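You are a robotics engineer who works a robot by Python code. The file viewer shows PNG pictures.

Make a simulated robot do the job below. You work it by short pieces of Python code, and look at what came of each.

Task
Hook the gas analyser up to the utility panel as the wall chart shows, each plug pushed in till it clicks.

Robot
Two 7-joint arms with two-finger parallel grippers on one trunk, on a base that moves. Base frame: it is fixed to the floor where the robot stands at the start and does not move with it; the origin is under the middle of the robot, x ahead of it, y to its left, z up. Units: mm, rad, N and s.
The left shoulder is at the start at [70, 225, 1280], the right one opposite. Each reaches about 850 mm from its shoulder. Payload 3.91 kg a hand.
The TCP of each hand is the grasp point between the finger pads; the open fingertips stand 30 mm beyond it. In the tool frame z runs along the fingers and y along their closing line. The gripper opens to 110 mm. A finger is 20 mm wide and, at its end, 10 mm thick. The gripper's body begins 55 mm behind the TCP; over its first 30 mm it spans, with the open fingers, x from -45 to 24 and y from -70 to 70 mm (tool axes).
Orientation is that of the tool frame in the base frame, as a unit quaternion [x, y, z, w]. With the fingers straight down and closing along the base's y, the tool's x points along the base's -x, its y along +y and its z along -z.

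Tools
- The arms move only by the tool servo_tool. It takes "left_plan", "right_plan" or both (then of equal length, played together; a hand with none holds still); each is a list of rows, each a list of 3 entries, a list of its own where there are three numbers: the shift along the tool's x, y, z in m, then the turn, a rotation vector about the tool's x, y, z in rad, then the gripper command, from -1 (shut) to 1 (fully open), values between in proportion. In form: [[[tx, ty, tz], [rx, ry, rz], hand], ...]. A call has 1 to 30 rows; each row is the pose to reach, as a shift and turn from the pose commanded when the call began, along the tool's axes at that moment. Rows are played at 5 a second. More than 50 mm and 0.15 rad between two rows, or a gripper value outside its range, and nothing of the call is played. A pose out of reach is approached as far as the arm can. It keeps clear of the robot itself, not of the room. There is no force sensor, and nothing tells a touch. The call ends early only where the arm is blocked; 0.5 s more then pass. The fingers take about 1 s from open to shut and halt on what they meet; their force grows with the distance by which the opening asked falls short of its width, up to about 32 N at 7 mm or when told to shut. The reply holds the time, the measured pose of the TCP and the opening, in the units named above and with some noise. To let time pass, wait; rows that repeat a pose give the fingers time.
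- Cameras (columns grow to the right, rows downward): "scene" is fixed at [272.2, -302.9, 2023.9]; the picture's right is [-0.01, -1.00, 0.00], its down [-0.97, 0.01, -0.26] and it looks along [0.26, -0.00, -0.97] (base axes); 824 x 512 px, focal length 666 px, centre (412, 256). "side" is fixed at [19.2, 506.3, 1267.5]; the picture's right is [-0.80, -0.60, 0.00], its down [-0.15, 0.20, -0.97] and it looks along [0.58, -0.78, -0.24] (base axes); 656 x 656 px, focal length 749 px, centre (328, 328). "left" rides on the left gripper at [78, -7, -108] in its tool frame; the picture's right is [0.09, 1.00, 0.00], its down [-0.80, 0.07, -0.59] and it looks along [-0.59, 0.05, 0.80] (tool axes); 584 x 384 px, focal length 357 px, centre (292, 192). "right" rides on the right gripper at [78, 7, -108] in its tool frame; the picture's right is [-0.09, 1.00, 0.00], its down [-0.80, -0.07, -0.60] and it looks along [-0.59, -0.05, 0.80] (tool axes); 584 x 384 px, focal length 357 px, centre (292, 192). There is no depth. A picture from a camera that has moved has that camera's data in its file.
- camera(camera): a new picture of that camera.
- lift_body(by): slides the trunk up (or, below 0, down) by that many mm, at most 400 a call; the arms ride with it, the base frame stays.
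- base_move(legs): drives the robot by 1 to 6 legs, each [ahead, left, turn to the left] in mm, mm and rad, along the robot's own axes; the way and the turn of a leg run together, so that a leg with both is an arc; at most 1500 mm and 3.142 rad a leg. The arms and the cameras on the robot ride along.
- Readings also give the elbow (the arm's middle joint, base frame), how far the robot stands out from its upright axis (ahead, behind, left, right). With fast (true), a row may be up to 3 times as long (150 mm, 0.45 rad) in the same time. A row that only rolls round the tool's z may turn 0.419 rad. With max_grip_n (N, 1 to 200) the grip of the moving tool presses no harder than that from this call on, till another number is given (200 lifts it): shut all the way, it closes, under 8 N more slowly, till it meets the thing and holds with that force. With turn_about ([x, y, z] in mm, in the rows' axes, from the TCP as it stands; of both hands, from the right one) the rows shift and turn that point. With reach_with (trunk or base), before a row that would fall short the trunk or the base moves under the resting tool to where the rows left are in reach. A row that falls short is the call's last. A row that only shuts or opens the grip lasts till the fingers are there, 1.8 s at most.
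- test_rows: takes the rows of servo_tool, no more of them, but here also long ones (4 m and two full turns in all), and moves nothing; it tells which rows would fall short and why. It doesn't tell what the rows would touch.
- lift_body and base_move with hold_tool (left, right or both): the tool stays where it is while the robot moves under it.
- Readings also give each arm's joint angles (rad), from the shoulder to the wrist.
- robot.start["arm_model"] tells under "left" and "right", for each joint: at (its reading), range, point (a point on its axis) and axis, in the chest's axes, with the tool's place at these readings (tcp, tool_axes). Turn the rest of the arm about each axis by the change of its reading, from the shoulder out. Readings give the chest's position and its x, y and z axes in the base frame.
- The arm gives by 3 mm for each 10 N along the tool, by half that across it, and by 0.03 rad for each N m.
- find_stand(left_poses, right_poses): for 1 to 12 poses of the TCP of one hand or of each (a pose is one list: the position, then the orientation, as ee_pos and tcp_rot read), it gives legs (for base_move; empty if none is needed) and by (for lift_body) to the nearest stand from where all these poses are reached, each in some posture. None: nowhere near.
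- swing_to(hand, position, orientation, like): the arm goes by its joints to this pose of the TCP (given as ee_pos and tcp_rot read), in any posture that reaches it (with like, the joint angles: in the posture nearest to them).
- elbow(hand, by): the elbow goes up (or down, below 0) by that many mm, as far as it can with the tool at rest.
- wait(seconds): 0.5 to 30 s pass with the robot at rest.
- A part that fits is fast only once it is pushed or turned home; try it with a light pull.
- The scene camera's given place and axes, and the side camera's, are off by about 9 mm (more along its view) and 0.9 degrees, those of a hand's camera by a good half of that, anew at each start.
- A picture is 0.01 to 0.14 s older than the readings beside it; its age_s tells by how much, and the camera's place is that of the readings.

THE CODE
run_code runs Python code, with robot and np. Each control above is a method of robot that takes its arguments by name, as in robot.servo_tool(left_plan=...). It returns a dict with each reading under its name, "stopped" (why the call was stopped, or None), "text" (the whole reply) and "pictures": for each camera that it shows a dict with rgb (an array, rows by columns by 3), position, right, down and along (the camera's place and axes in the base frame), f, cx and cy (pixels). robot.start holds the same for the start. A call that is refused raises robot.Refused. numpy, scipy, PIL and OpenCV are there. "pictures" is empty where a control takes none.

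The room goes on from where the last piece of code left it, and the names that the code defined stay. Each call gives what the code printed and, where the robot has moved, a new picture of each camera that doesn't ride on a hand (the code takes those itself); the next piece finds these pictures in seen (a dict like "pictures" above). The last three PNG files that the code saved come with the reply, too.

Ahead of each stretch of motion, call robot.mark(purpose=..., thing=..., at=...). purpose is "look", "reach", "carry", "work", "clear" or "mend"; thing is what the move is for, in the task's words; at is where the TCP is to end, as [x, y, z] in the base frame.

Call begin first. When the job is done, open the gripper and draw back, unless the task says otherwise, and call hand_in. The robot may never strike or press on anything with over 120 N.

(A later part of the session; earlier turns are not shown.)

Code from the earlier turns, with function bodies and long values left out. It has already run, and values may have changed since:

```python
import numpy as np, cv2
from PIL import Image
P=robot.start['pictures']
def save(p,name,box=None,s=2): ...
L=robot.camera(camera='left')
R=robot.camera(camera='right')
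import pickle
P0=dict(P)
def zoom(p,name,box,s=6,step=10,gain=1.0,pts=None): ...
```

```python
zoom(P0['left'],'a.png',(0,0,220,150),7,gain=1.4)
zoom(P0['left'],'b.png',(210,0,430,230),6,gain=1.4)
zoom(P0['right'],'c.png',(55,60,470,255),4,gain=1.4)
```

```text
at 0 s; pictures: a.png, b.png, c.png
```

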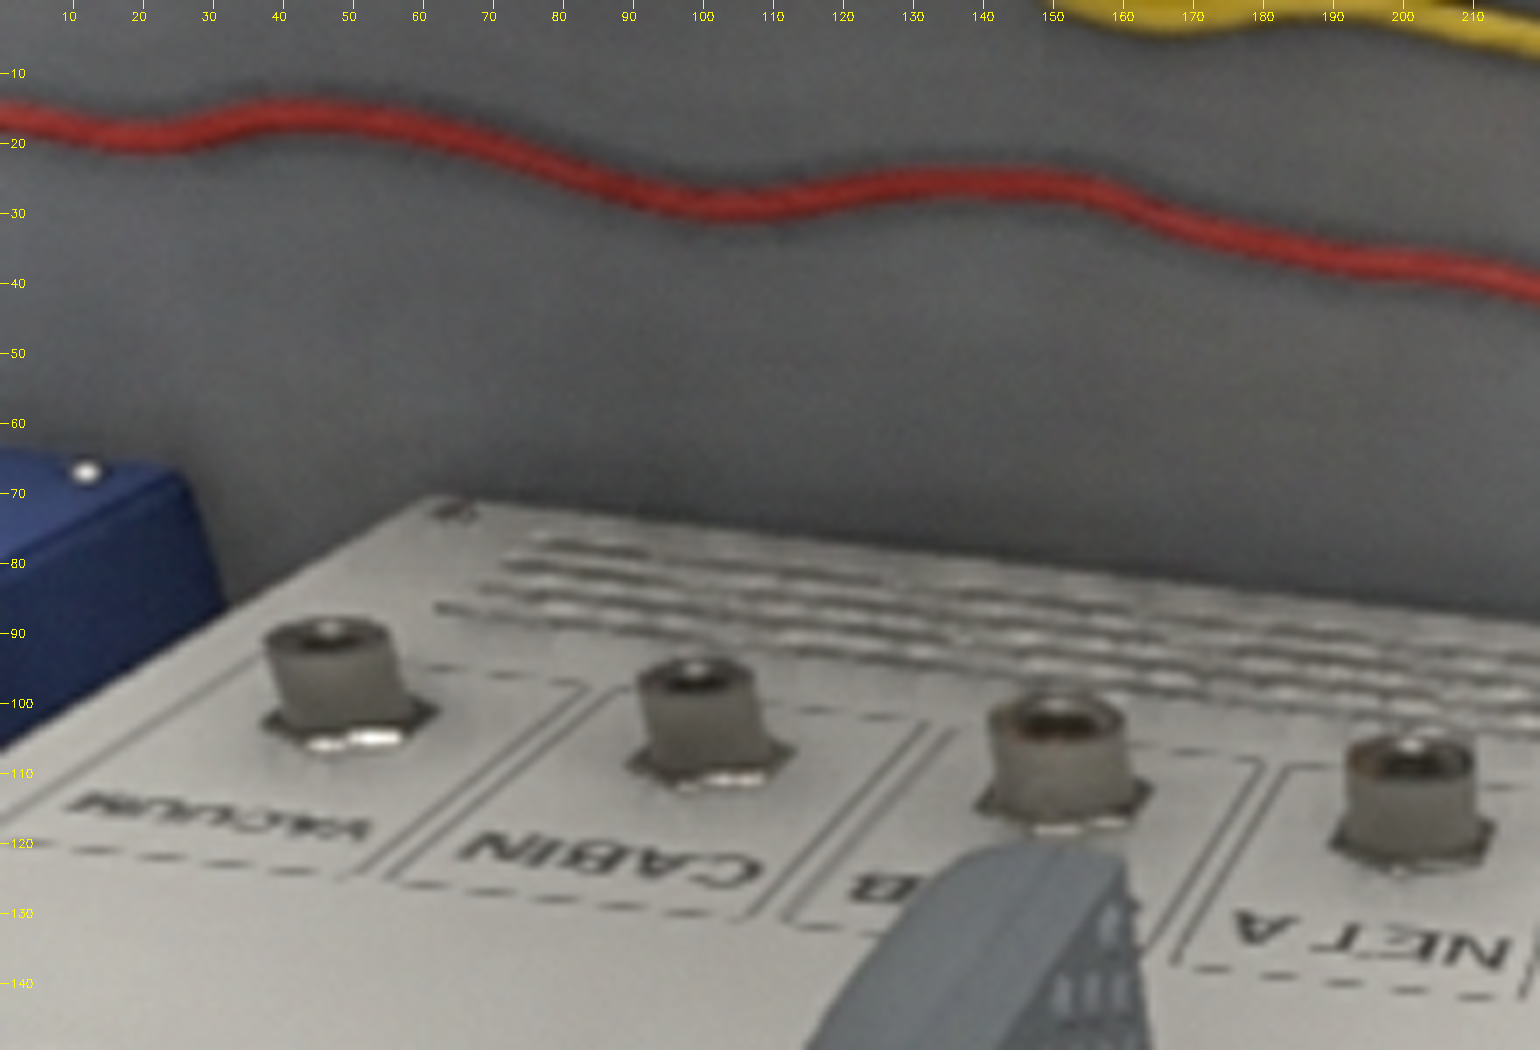

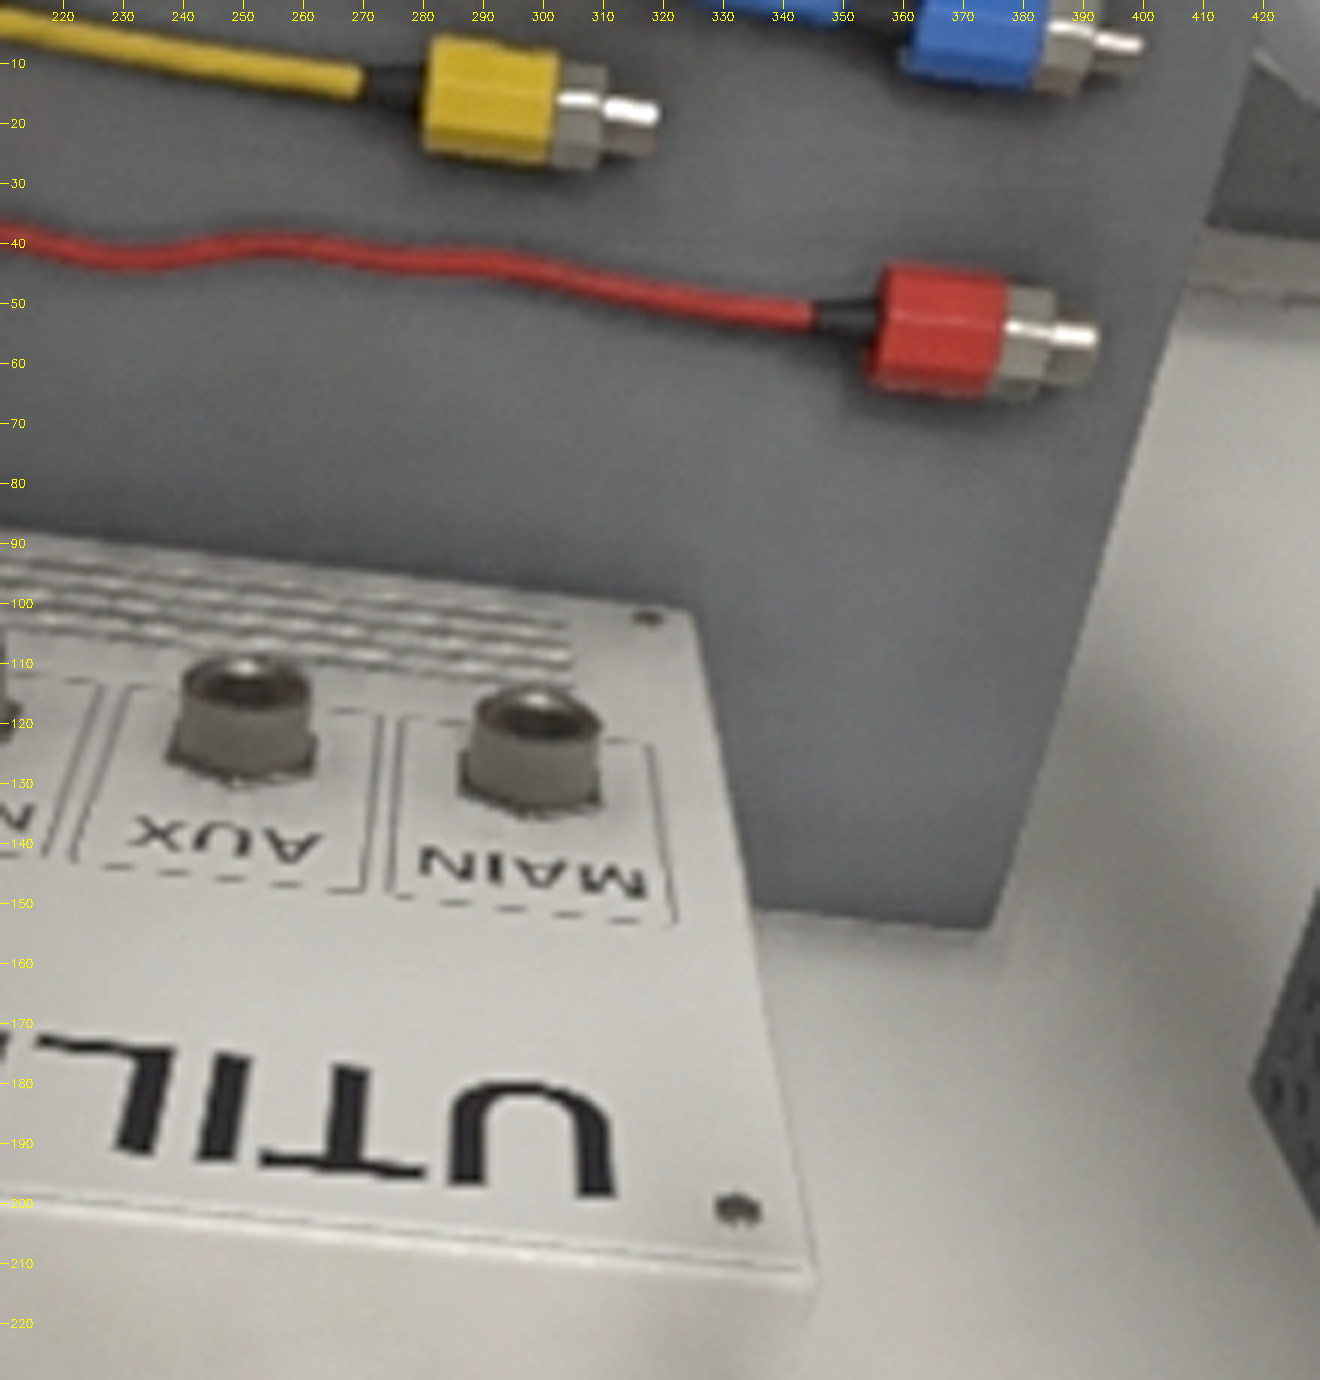

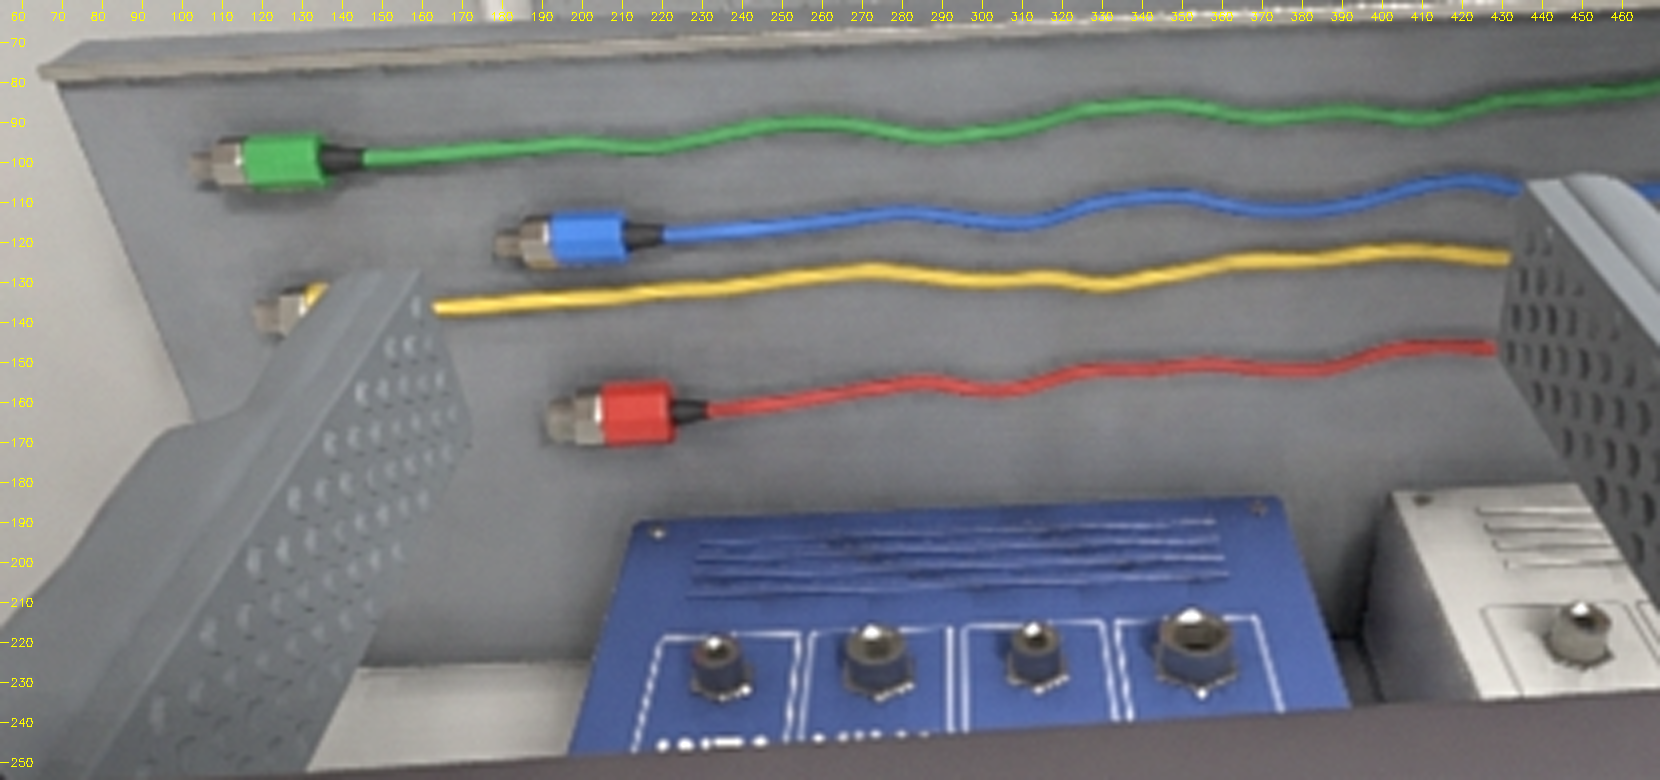

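```python
from scipy.spatial.transform import Rotation as Rot
from scipy.optimize import least_squares
np.set_printoptions(precision=2,suppress=True,linewidth=160)
obs0={
'U_TL':{'side':(124.8,335.4),'left':(332.4,201.0)},
'U_BL':{'side':(137.6,528.0),'left':(317.4,102.3)},
'U_TR':{'side':(324.9,287.3),'scene':(411.0,187.8)},
'U_BR':{'side':(324.8,437.3),'left':(64.3,72.7),'right':(410.2,184.5),'scene':(413.3,228.3)},
'G_TL':{'side':(352.9,280.3),'scene':(454.0,189.0)},
'G_TR':{'side':(438.3,260.2),'scene':(614.6,196.0)},
'G_BL':{'side':(351.9,424.2),'scene':(447.8,229.2),'left':(11.8,67.0),'right':(369.3,186.7)},
'G_BR':{'side':(433.0,384.1),'scene':(580.3,235.2),'right':(219.0,192.6)},
'MAIN':{'side':(162.2,446.3),'left':(299.2,118.2)},
'AUX':{'side':(199.6,431.3),'left':(250.6,113.2),'scene':(266.5,214.6)},
'NETA':{'side':(233.7,418.4),'left':(201.1,107.6),'scene':(298.4,216.3)},
'NETB':{'side':(264.7,406.0),'left':(150.6,101.9),'scene':(330.3,217.7)},
'CABIN':{'side':(293.3,395.0),'left':(98.9,96.0),'scene':(362.6,219.0)},
'VACUUM':{'side':(319.6,384.3),'left':(46.4,90.5),'scene':(395.3,220.5),'right':(450.1,214.6)},
'POWER':{'side':(374.5,363.5),'scene':(472.4,224.2),'right':(353.2,217.8)},
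'SAMPLE':{'side':(394.4,355.2),'scene':(505.0,225.4),'right':(313.2,219.3)},
'DATA':{'side':(413.4,348.0),'scene':(537.3,226.6),'right':(273.2,220.8)},
'VENT':{'side':(431.0,340.7),'scene':(570.0,228.0),'right':(233.9,222.7)},
'redL':{'side':(164.2,557.8),'scene':(216.0,256.4),'left':(345.3,52.0)},
'yelL':{'side':(253.2,532.0),'scene':(268.0,276.5),'left':(269.9,13.2)},
'bluL':{'side':(205.8,577.7),'scene':(216.2,287.3)},
'grnL':{'side':(295.0,548.2),'scene':(267.3,307.6)},
'redR':{'scene':(564.6,264.0),'right':(231.5,161.9),'side':(454.5,395.5)},
'yelR':{'scene':(619.8,292.0),'side':(505.8,387.2)},
'bluR':{'right':(220.5,118.0),'side':(494.3,405.3)},
'grnR':{'scene':(623.0,323.6),'right':(145.3,99.0),'side':(537.5,393.6)},
'redLt':{'side':(114.6,584.5),'scene':(183.0,256.2),'left':(392.4,57.3)},
'yelLt':{'side':(212.3,554.8),'scene':(234.8,275.7),'left':(319.2,19.3)},
'bluLt':{'side':(157.5,605.7),'scene':(183.2,286.2),'left':(399.7,7.5)},
'grnLt':{'side':(254.8,572.5),'scene':(234.3,306.8)},
'redRt':{'scene':(599.0,264.7),'right':(191.5,164.8)},
'yelRt':{'scene':(654.5,293.2),'right':(118.5,139.4)},
'grnRt':{'scene':(657.5,324.7),'right':(102.5,101.5)},
'shBL':{'side':(15,555.5),'left':(374.5,154.3)},
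'shBR':{'side':(445,362.2),'scene':(671.8,201.0)},
'lipR':{'side':(577.3,386),'scene':(680,344.7),'right':(64.8,77.2)},
}
def camRt(p):
    Rm=np.array([p['right'],p['down'],p['along']],float).T
    u,s,vt=np.linalg.svd(Rm); return u@vt,np.array(p['position'],float)
def corr(p,d):
    Rm,t=camRt(p)
    return Rm@Rot.from_rotvec(d[3:6]).as_matrix(), t+Rm@d[:3]
def projRt(Rm,t,p,X):
    c=(np.asarray(X)-t)@Rm
    return np.stack([p['f']*c[...,0]/c[...,2]+p['cx']-0.5,p['f']*c[...,1]/c[...,2]+p['cy']-0.5],-1)
def rayRt(Rm,t,p,uv):
    d=Rm@np.array([(uv[0]+0.5-p['cx'])/p['f'],(uv[1]+0.5-p['cy'])/p['f'],1]);return t,d/np.linalg.norm(d)
def tri(rays):
    A=np.zeros((3,3));b=np.zeros(3)
    for o,d in rays:
        M=np.eye(3)-np.outer(d,d);A+=M;b+=M@o
    return np.linalg.solve(A,b)
cams=['scene','side','left','right']
names=list(obs0)
X0=np.array([tri([rayRt(*camRt(P0[c]),P0[c],uv) for c,uv in obs0[n].items()]) for n in names])
def res(x):
    D=x[:24].reshape(4,6);X=x[24:].reshape(-1,3);r=[]
    C={c:corr(P0[c],D[i]) for i,c in enumerate(cams)}
    for n,Xn in zip(names,X):
        for c,uv in obs0[n].items():
            r+=list((projRt(*C[c],P0[c],Xn)-uv)/0.4)
    for i,c in enumerate(cams):
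        k=1 if i<2 else 0.55
        r+=list(D[i,:3]/(np.array([5,5,8])*k))+list(D[i,3:]/(0.009*k))
    G=dict(zip(names,X))
    # level things
    for grp in (['MAIN','AUX','NETA','NETB','CABIN','VACUUM'],['POWER','SAMPLE','DATA','VENT'],['U_BL','U_BR','G_BL','G_BR'],['U_TL','U_TR'],['G_TL','G_TR'],['bluL','grnL','bluR','grnR'],['shBL','shBR']):
        z=np.array([G[g][2] for g in grp]);r+=list((z-z.mean())/0.4)
    for a,b in (('U_TL','U_BL'),('U_TR','U_BR'),('G_TL','G_BL'),('G_TR','G_BR')):
        r+=list((G[a]-G[b])[:2]/0.4)
    return np.array(r)
s=least_squares(res,np.r_[np.zeros(24),X0.ravel()],loss='soft_l1')
D0=s.x[:24].reshape(4,6);G=dict(zip(names,s.x[24:].reshape(-1,3)))
print(np.c_[D0[:,:3],np.degrees(D0[:,3:])])
C={c:corr(P0[c],D0[i]) for i,c in enumerate(cams)}
for n in names:
    print(n,G[n],{c:np.round(projRt(*C[c],P0[c],G[n])-uv,1).tolist() for c,uv in obs0[n].items()})
```

```text
[[ 0.71  2.42  0.46 -1.18 -0.8  -0.71]
 [-0.45 -1.72 -5.44  0.28  0.7   0.26]
 [-0.43 -0.49  1.18  0.31 -0.09  0.18]
 [ 0.32  0.84  0.72 -0.3  -0.   -0.23]]
U_TL [ 616.46   36.19 1080.92] {'side': [-0.1, -0.2], 'left': [0.0, -0.2]}
U_BL [616.39  36.25 864.99] {'side': [0.3, 0.0], 'left': [0.1, 0.5]}
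U_TR [ 603.75 -290.52 1081.03] {'side': [-0.1, 0.0], 'scene': [0.3, 0.1]}
U_BR [ 603.72 -290.63  864.96] {'side': [0.4, -0.0], 'left': [0.1, -0.1], 'right': [-0.0, 0.4], 'scene': [-0.7, -0.2]}
G_TL [ 601.8  -354.45 1081.42] {'side': [-0.3, 0.0], 'scene': [0.1, 0.3]}
G_TR [ 592.43 -592.14 1081.32] {'side': [-0.4, -0.1], 'scene': [-0.0, 0.0]}
G_BL [ 601.78 -354.45  865.11] {'side': [-0.2, -0.1], 'scene': [0.1, 0.1], 'left': [0.1, -0.2], 'right': [-0.1, 0.1]}
G_BR [ 592.59 -592.06  865.21] {'side': [0.6, 0.3], 'scene': [-0.1, -0.3], 'right': [-0.2, -0.1]}
MAIN [601.06   8.55 953.82] {'side': [0.3, 0.4], 'left': [0.1, 0.4]}
AUX [599.85 -45.59 953.78] {'side': [0.1, 0.4], 'left': [-0.1, 0.5], 'scene': [-0.1, 0.3]}
NETA [597.61 -99.43 953.6 ] {'side': [0.2, -0.0], 'left': [0.1, 0.2], 'scene': [-0.1, 0.0]}
NETB [ 595.57 -153.33  953.67] {'side': [0.3, 0.1], 'left': [0.1, 0.1], 'scene': [-0.0, -0.1]}
CABIN [ 593.56 -207.54  953.55] {'side': [0.2, -0.1], 'left': [0.1, 0.1], 'scene': [-0.1, -0.0]}
VACUUM [ 591.94 -262.03  953.46] {'side': [0.0, 0.1], 'left': [-0.3, -0.1], 'scene': [-0.3, -0.4], 'right': [0.2, 0.2]}
POWER [ 586.48 -391.54  952.85] {'side': [0.2, -0.2], 'scene': [0.0, -0.5], 'right': [0.1, -0.2]}
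SAMPLE [ 584.65 -445.76  952.96] {'side': [0.3, 0.0], 'scene': [-0.1, -0.5], 'right': [0.1, -0.1]}
DATA [ 582.49 -499.96  952.92] {'side': [0.1, -0.2], 'scene': [0.2, -0.3], 'right': [0.2, -0.2]}
VENT [ 580.43 -554.04  953.15] {'side': [-0.1, 0.1], 'scene': [0.1, -0.3], 'right': [0.0, -0.6]}
redL [547.95  61.54 865.45] {'side': [-0.9, -0.1], 'scene': [0.0, 0.4], 'left': [-0.3, -0.2]}
yelL [512.93 -33.32 862.59] {'side': [-0.8, -0.0], 'scene': [-0.0, 0.1], 'left': [-0.3, -0.3]}
bluL [492.52  57.71 861.52] {'side': [-0.2, -0.0], 'scene': [0.2, 0.4]}
grnL [456.4  -35.58 861.5 ] {'side': [-0.2, -0.1], 'scene': [0.2, 0.5]}
redR [ 538.22 -561.73  864.64] {'scene': [0.0, 0.3], 'right': [-0.1, -0.0], 'side': [-0.4, -0.1]}
yelR [ 488.67 -657.04  862.87] {'scene': [0.1, 0.2], 'side': [-0.2, -0.0]}
bluR [ 468.25 -564.31  861.48] {'right': [0.0, 0.0], 'side': [0.0, -0.1]}
grnR [ 432.84 -659.27  861.55] {'scene': [0.0, 0.3], 'right': [0.0, 0.3], 'side': [0.0, 0.2]}
redLt [549.04 121.1  865.85] {'side': [-0.1, -0.0], 'scene': [-0.0, -0.2], 'left': [-0.1, -0.3]}
yelLt [514.68  25.69 862.99] {'side': [0.2, 0.0], 'scene': [0.2, -0.3], 'left': [0.3, 0.0]}
bluLt [494.45 116.76 862.52] {'side': [0.0, -0.0], 'scene': [0.1, 0.1], 'left': [0.0, 0.0]}
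grnLt [459.08  23.57 862.02] {'side': [0.2, 0.1], 'scene': [-0.2, -0.5]}
redRt [ 537.74 -622.35  865.41] {'scene': [-0.1, -0.0], 'right': [-0.1, -0.0]}
yelRt [ 487.62 -717.07  863.24] {'scene': [-0.3, -0.2], 'right': [-0.3, -0.1]}
grnRt [ 432.62 -720.58  856.94] {'scene': [-0.1, -0.1], 'right': [-0.1, -0.0]}
shBL [695.49 134.13 851.43] {'side': [-0.1, -0.0], 'left': [-0.1, -0.1]}
shBR [ 661.43 -767.03  851.36] {'side': [-0.4, -0.1], 'scene': [0.1, 0.3]}
lipR [ 397.38 -757.46  855.46] {'side': [0.2, 0.1], 'scene': [0.0, 0.4], 'right': [0.1, 0.6]}
at 0 s; pictures: none, as the robot has not moved
```

```python
def pose(r,h): return np.array(r[h+'_ee_pos'],float),Rot.from_quat(r[h+'_tcp_rot']).as_matrix()
pl,Rl=pose(robot.start,'left')
def overlay(p,Rt,name,box,s,lines,gain=1.3,step=10):
    zoom(p,name,box,s,gain=gain,step=step)
    c=np.array(Image.open(name));x0,y0=max(int(box[0]),0),max(int(box[1]),0)
    for ln in lines:
        col=(0,255,255)
        if isinstance(ln,tuple): ln,col=ln
        uv=projRt(*Rt,p,np.array(ln));q=np.round(((uv-[x0,y0]+0.5)*s-0.5)*16).astype(np.int32)
        cv2.polylines(c,[q],False,col,1,cv2.LINE_AA,4)
    Image.fromarray(c).save(name)
def boxl(lo,hi):
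    import itertools
    c=np.array(list(itertools.product(*zip(lo,hi))),float);o=[]
    for i in range(8):
        for j in range(i+1,8):
            if bin(i^j).count('1')==1:o.append(c[[i,j]])
    return o
ls=boxl((-45,-70,-85),(24,70,-55))+boxl((-10,55,-10),(10,65,30))+boxl((-10,-65,-10),(10,-55,30))+boxl((76,-9,-110),(80,-5,-106))
ls=[l@Rl.T+pl for l in ls]
overlay(P0['side'],C['side'],'a.png',(130,0,350,260),5,ls,gain=2)
overlay(P0['scene'],C['scene'],'b.png',(60,110,270,300),6,ls,gain=2)
zoom(P0['side'],'c.png',(100,545,175,600),18,gain=1.4,step=5)
```

```text
at 0 s; pictures: a.png, b.png, c.png
```

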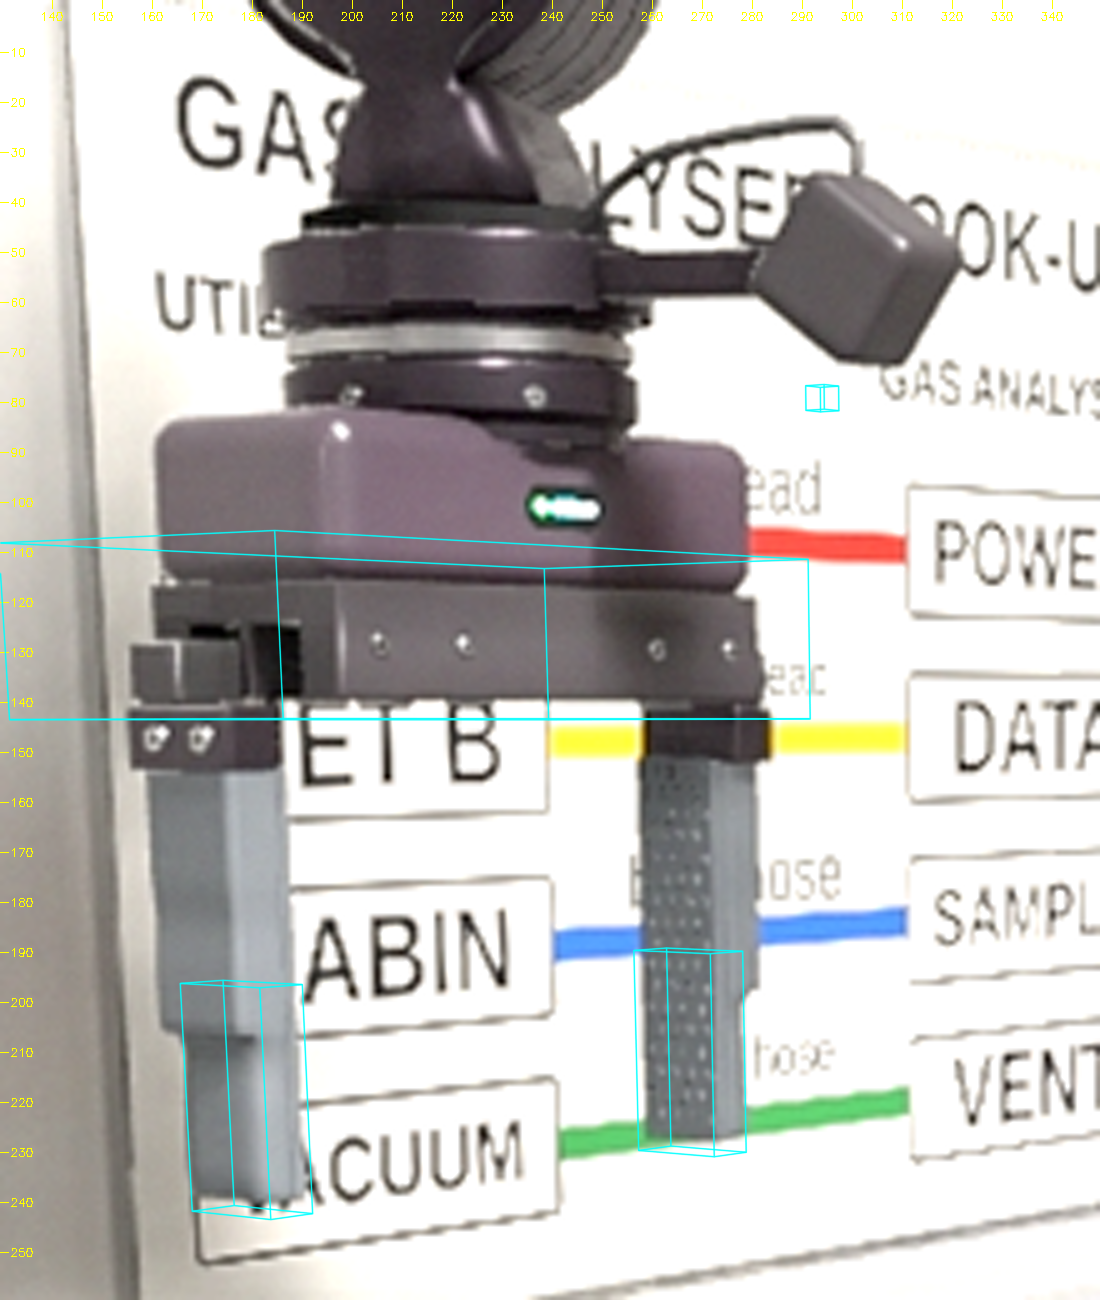

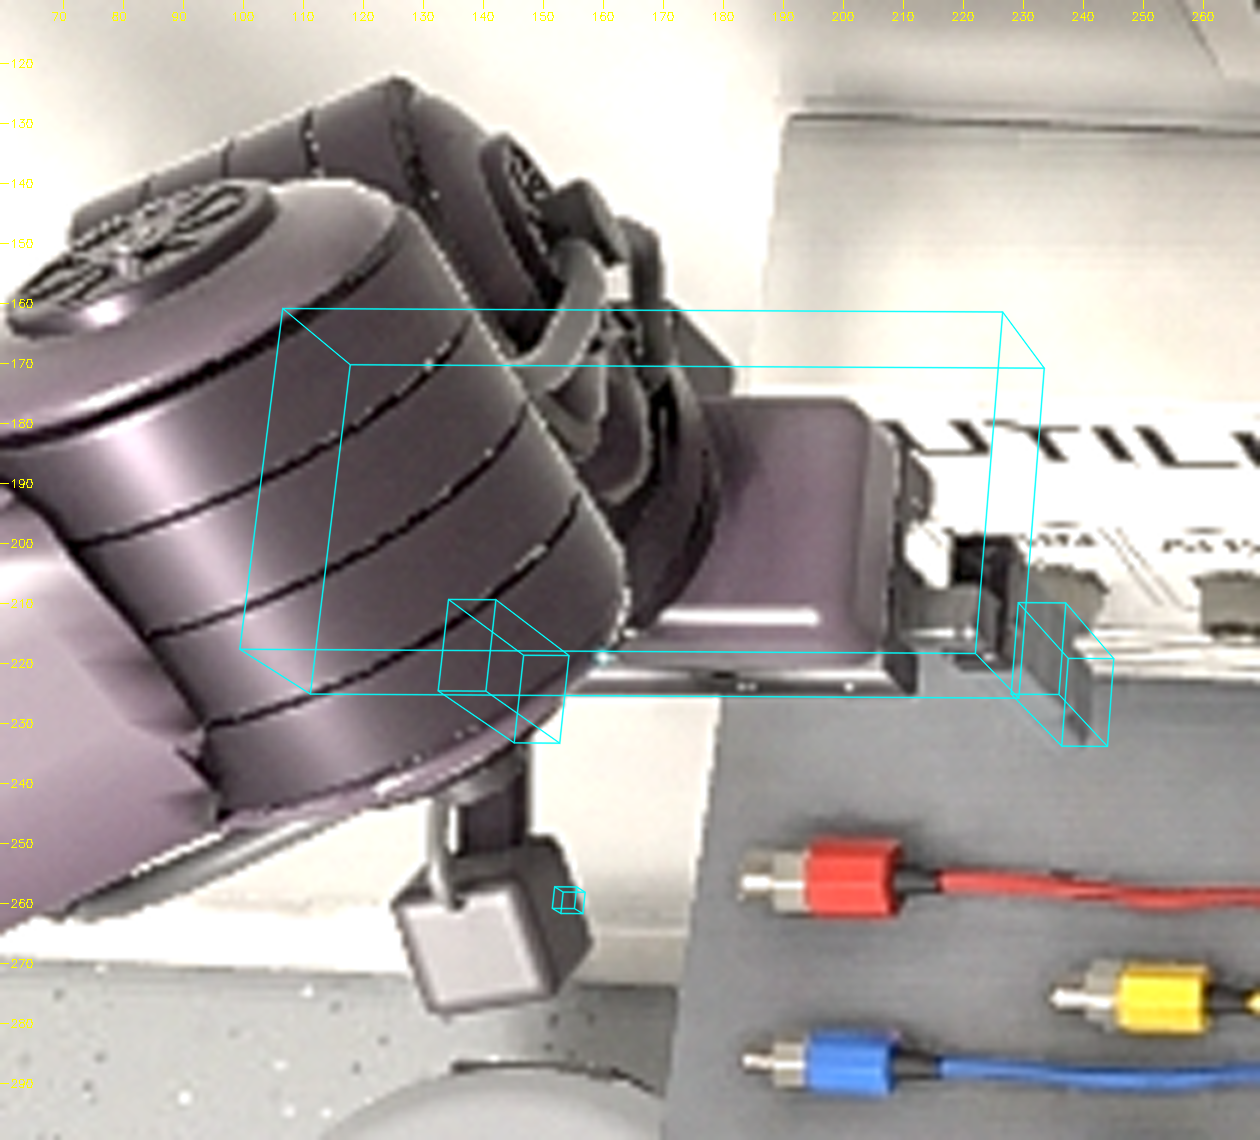

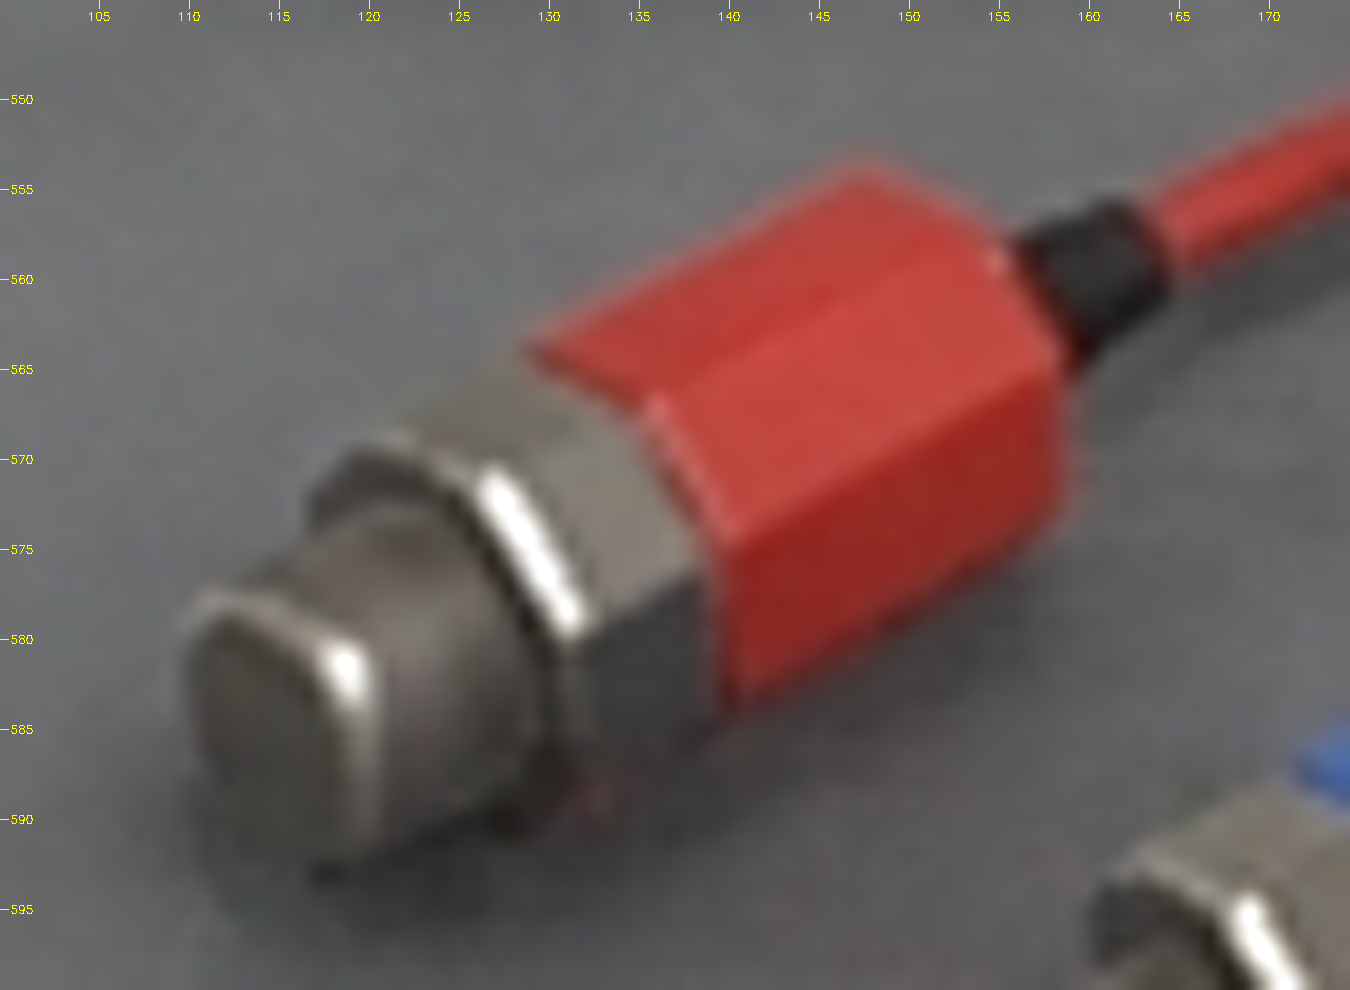

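```python
def frame_from_axis(a):
    a=np.array(a,float);a/=np.linalg.norm(a);s=np.cross([0,0,1],a);s/=np.linalg.norm(s);u=np.cross(a,s);return np.array([a,s,u]).T
def ring(o,F,ax,r,n=32,ph=0):
    t=np.linspace(0,2*np.pi,n+1)+ph
    return o+np.c_[np.full(n+1,ax),r*np.cos(t),r*np.sin(t)]@F.T
def pluglines(tip,F,d):
    # distances behind the tip
    w,pin,lp,ln,lb,lbo=d
    R=w/2/np.cos(np.pi/8);Rn=(w/2-0.6)/np.cos(np.pi/8)
    a=ring(tip,F,-lp,Rn,8,np.pi/8);b=ring(tip,F,-lp-ln,R,8,np.pi/8);c=ring(tip,F,-lp-ln-lb,R,8,np.pi/8)
    o=[ring(tip,F,0,pin/2),ring(tip,F,-lp,pin/2),a,b,c,ring(tip,F,-lp-ln-lb-lbo,3)]
    o+=[np.array([b[i],c[i]]) for i in range(8)]
    return o
DIM={'red':(24,16,11,9,26,14),'yel':(21,13,11,9,26,14),'blu':(18,9,11,9,26,14),'grn':(18,9,11,9,26,14)}
ls=[]
for k in DIM:
    ls+=pluglines(G[k+'Lt'],frame_from_axis(G[k+'Lt']-G[k+'L']),DIM[k])
overlay(P0['side'],C['side'],'a.png',(100,545,215,620),13,ls)
overlay(P0['side'],C['side'],'b.png',(200,520,305,590),14,ls)
overlay(P0['left'],C['left'],'c.png',(260,0,410,75),10,ls)
```

```text
at 0 s; pictures: a.png, b.png, c.png
```

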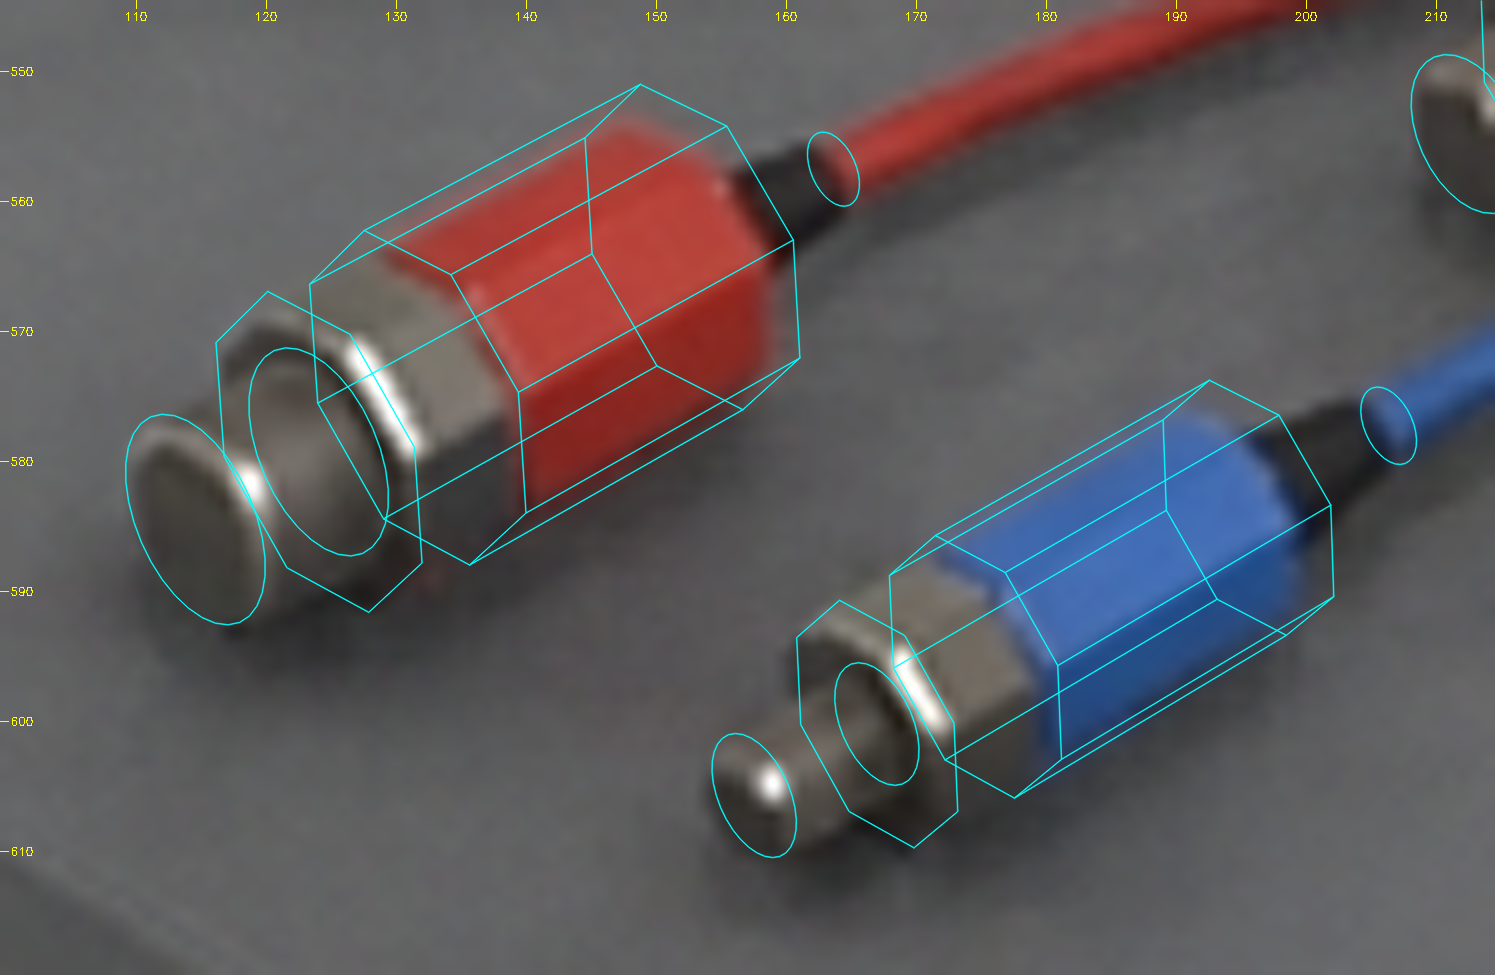

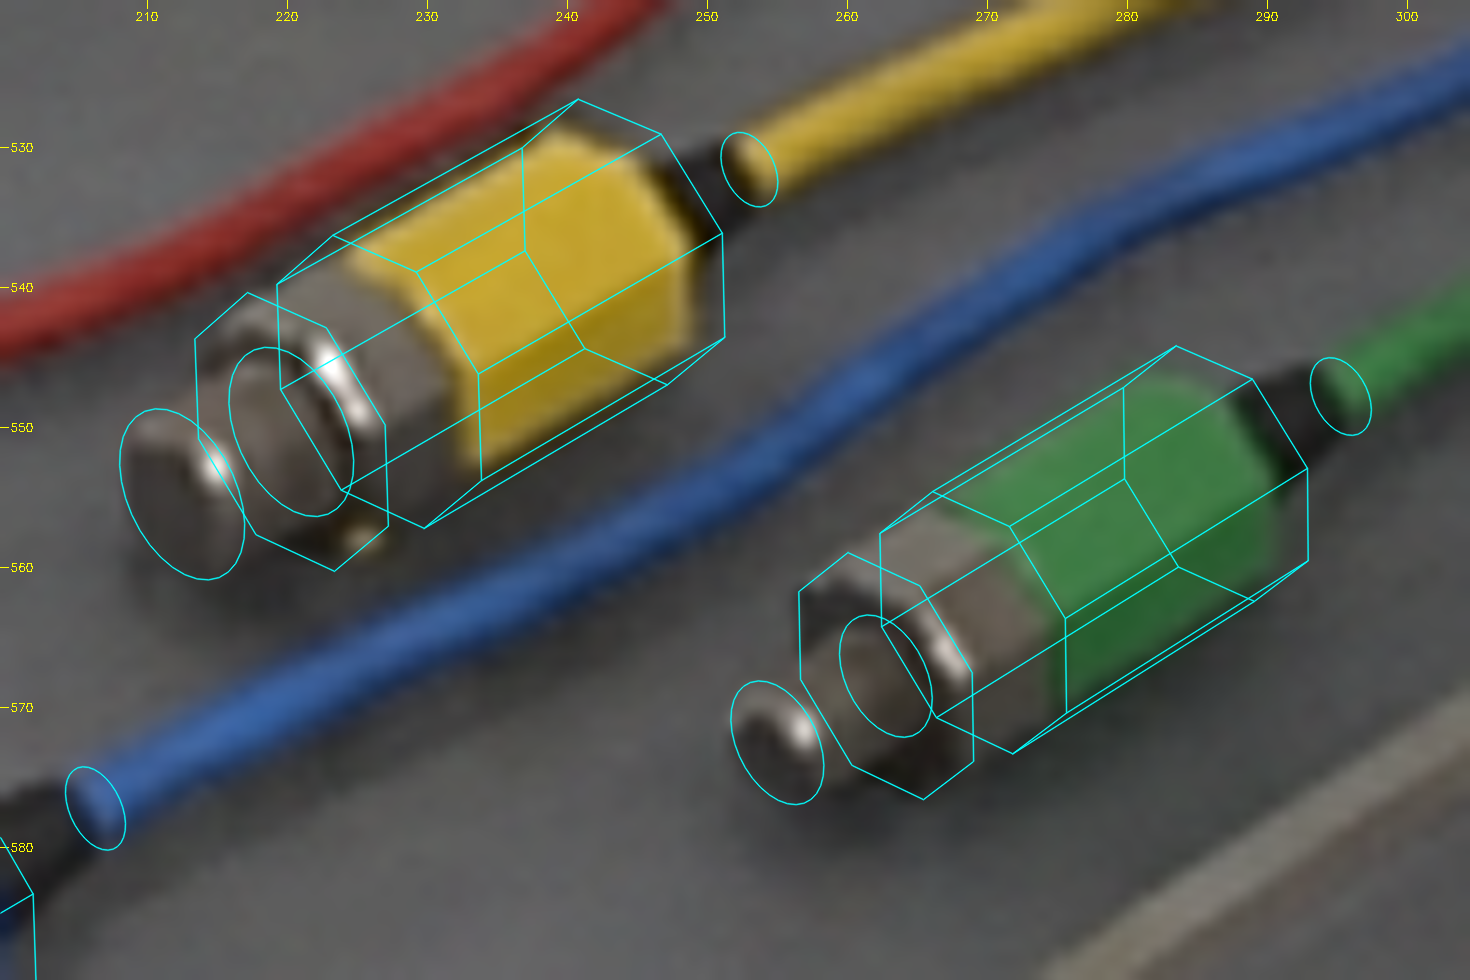

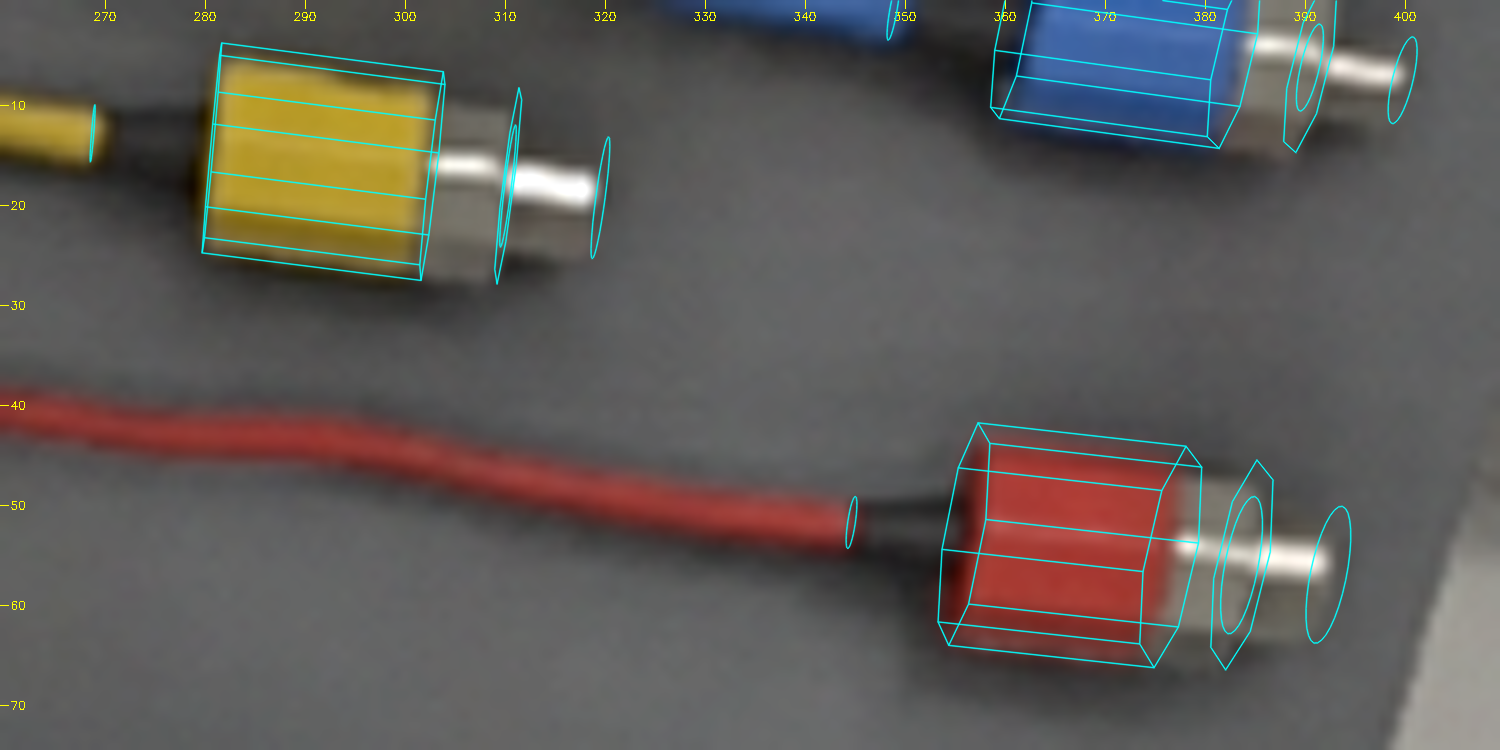

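```python
def fingers(a):
    return boxl((-10,a,-10),(10,a+10,30))+boxl((-10,-a-10,-10),(10,-a,30))
for h,nm in (('left','a.png'),('right','b.png')):
    p_,R_=pose(robot.start,h)
    ls=[l@R_.T+p_ for l in fingers(55)]
    overlay(P0[h],C[h],'t1.png',(100,90,200,200),7,ls,gain=1.8)
    overlay(P0[h],C[h],'t2.png',(400,90,500,200),7,ls,gain=1.8)
    Image.fromarray(np.hstack([np.array(Image.open('t1.png')),np.array(Image.open('t2.png'))])).save(nm)
    Rc,tc=camRt(P0[h]); print(h,(tc-p_)@R_, R_.T@Rc)
import os; os.remove('t1.png');os.remove('t2.png')
for k in range(3):
    r=robot.camera(camera='left');print({a:r[a] for a in r if a not in('pictures','text')}, r['pictures']['left']['position'],r['pictures']['left']['along'].tolist())
# right wall
for uv in [(603,350),(607,400),(612,440)]:
    o,d=rayRt(*C['scene'],P0['scene'],uv);print(o+d*(-o[2]/d[2]))
```

```text
left [  78.62   -5.18 -109.15] [[ 0.09 -0.8  -0.59]
 [ 1.    0.07  0.05]
 [ 0.   -0.59  0.8 ]]
right [  79.52    6.72 -110.73] [[-0.09 -0.8  -0.59]
 [ 1.   -0.07 -0.05]
 [-0.   -0.59  0.8 ]]
{'stopped': None, 'taken': ''} [ 434.   -14.1 1324.3] [0.59, 0.0522, -0.8058]
{'stopped': None, 'taken': ''} [ 434.   -14.1 1324.3] [0.59, 0.0522, -0.8058]
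{'stopped': None, 'taken': ''} [ 434.   -14.1 1324.3] [0.59, 0.0522, -0.8058]
[ 474.18 -857.7     0.  ]
[ 326.93 -860.74   -0.  ]
[ 212.82 -868.35    0.  ]
at 0 s; pictures: a.png, b.png
```

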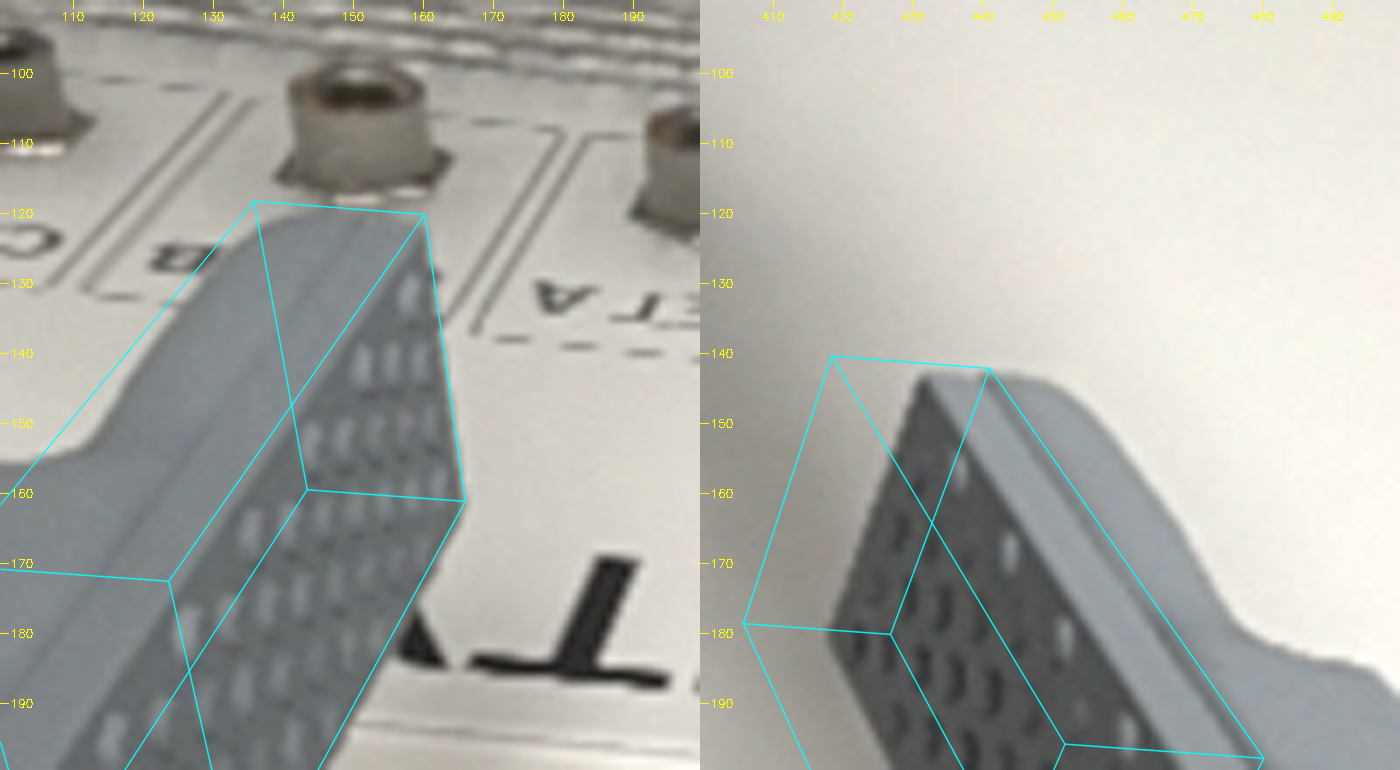

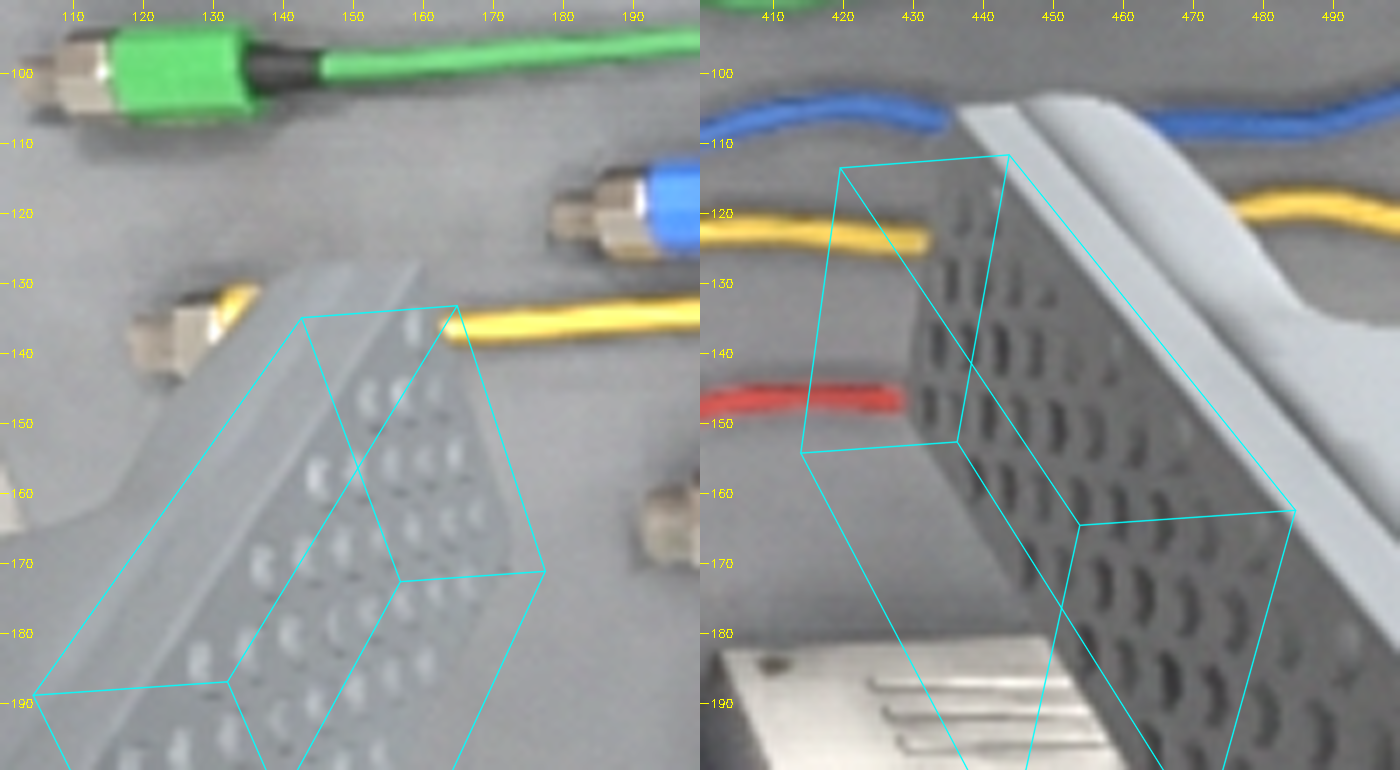

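```python
r=robot.test_rows(left_plan=[[[0,0,0.01],[0,0,0],1]]);print(r)
r=robot.camera(camera='right');print(r.keys(), {k:v for k,v in r['pictures']['right'].items() if k!='rgb'})
for h in('left','right'):
    p_,R_=pose(robot.start,h);Rc,tc=camRt(P0[h]);print(np.round(R_.T@Rc,4).tolist())
print(robot.start['text'])
print([a for a in dir(robot) if not a.startswith('_')])
```

```text
{'stopped': None, 'text': 'every row is in reach', 'every row is in reach': '', 'pictures': {}}
dict_keys(['stopped', 'text', 'taken', 'pictures']) {'position': array([ 261.9, -447.9, 1319.9]), 'right': array([0.09, 1.  , 0.  ]), 'down': array([ 0.8 , -0.07,  0.59]), 'along': array([ 0.59, -0.05, -0.81]), 'f': 357.4, 'cx': 292.0, 'cy': 192.0, 'age_s': 0.037}
[[0.0884, -0.8014, -0.5916], [0.9961, 0.0726, 0.0506], [0.0024, -0.5937, 0.8047]]
[[-0.0885, -0.8006, -0.5926], [0.9961, -0.0711, -0.0526], [-0.0001, -0.595, 0.8038]]
clock: 0.0
left_ee_pos: [512.4, -8.7, 1215.0]
left_tcp_rot: [0.0, 1.0, 0.001, -0.001]
left_grip_width: 110.0
left_joint angles: [2.272, 0.016, -1.984, 1.248, -1.459, 0.784, 2.695]
left_elbow: [305.9, 211.6, 1466.7]
right_ee_pos: [341.2, -454.4, 1209.0]
right_tcp_rot: [0.0, 1.0, 0.001, -0.001]
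right_grip_width: 110.0
right_joint angles: [0.257, 2.271, -0.108, 1.963, -1.464, 0.695, 1.869]
right_elbow: [39.6, -452.4, 1470.5]
trunk travel left (down, up): [-775.0, 165.0]
robot x, y, heading: [-0.7, -2.5, -0.0]
stands out: [563.0, 265.0, 286.0, 534.0]
chest position: [5.3, -2.7, 1281.1]
chest axes: [[1.0, 0.0, -0.0034], [0.0, 1.0, 0.002], [0.0034, -0.002, 1.0]]
['Refused', 'start']
at 0 s; pictures: scene, side
```

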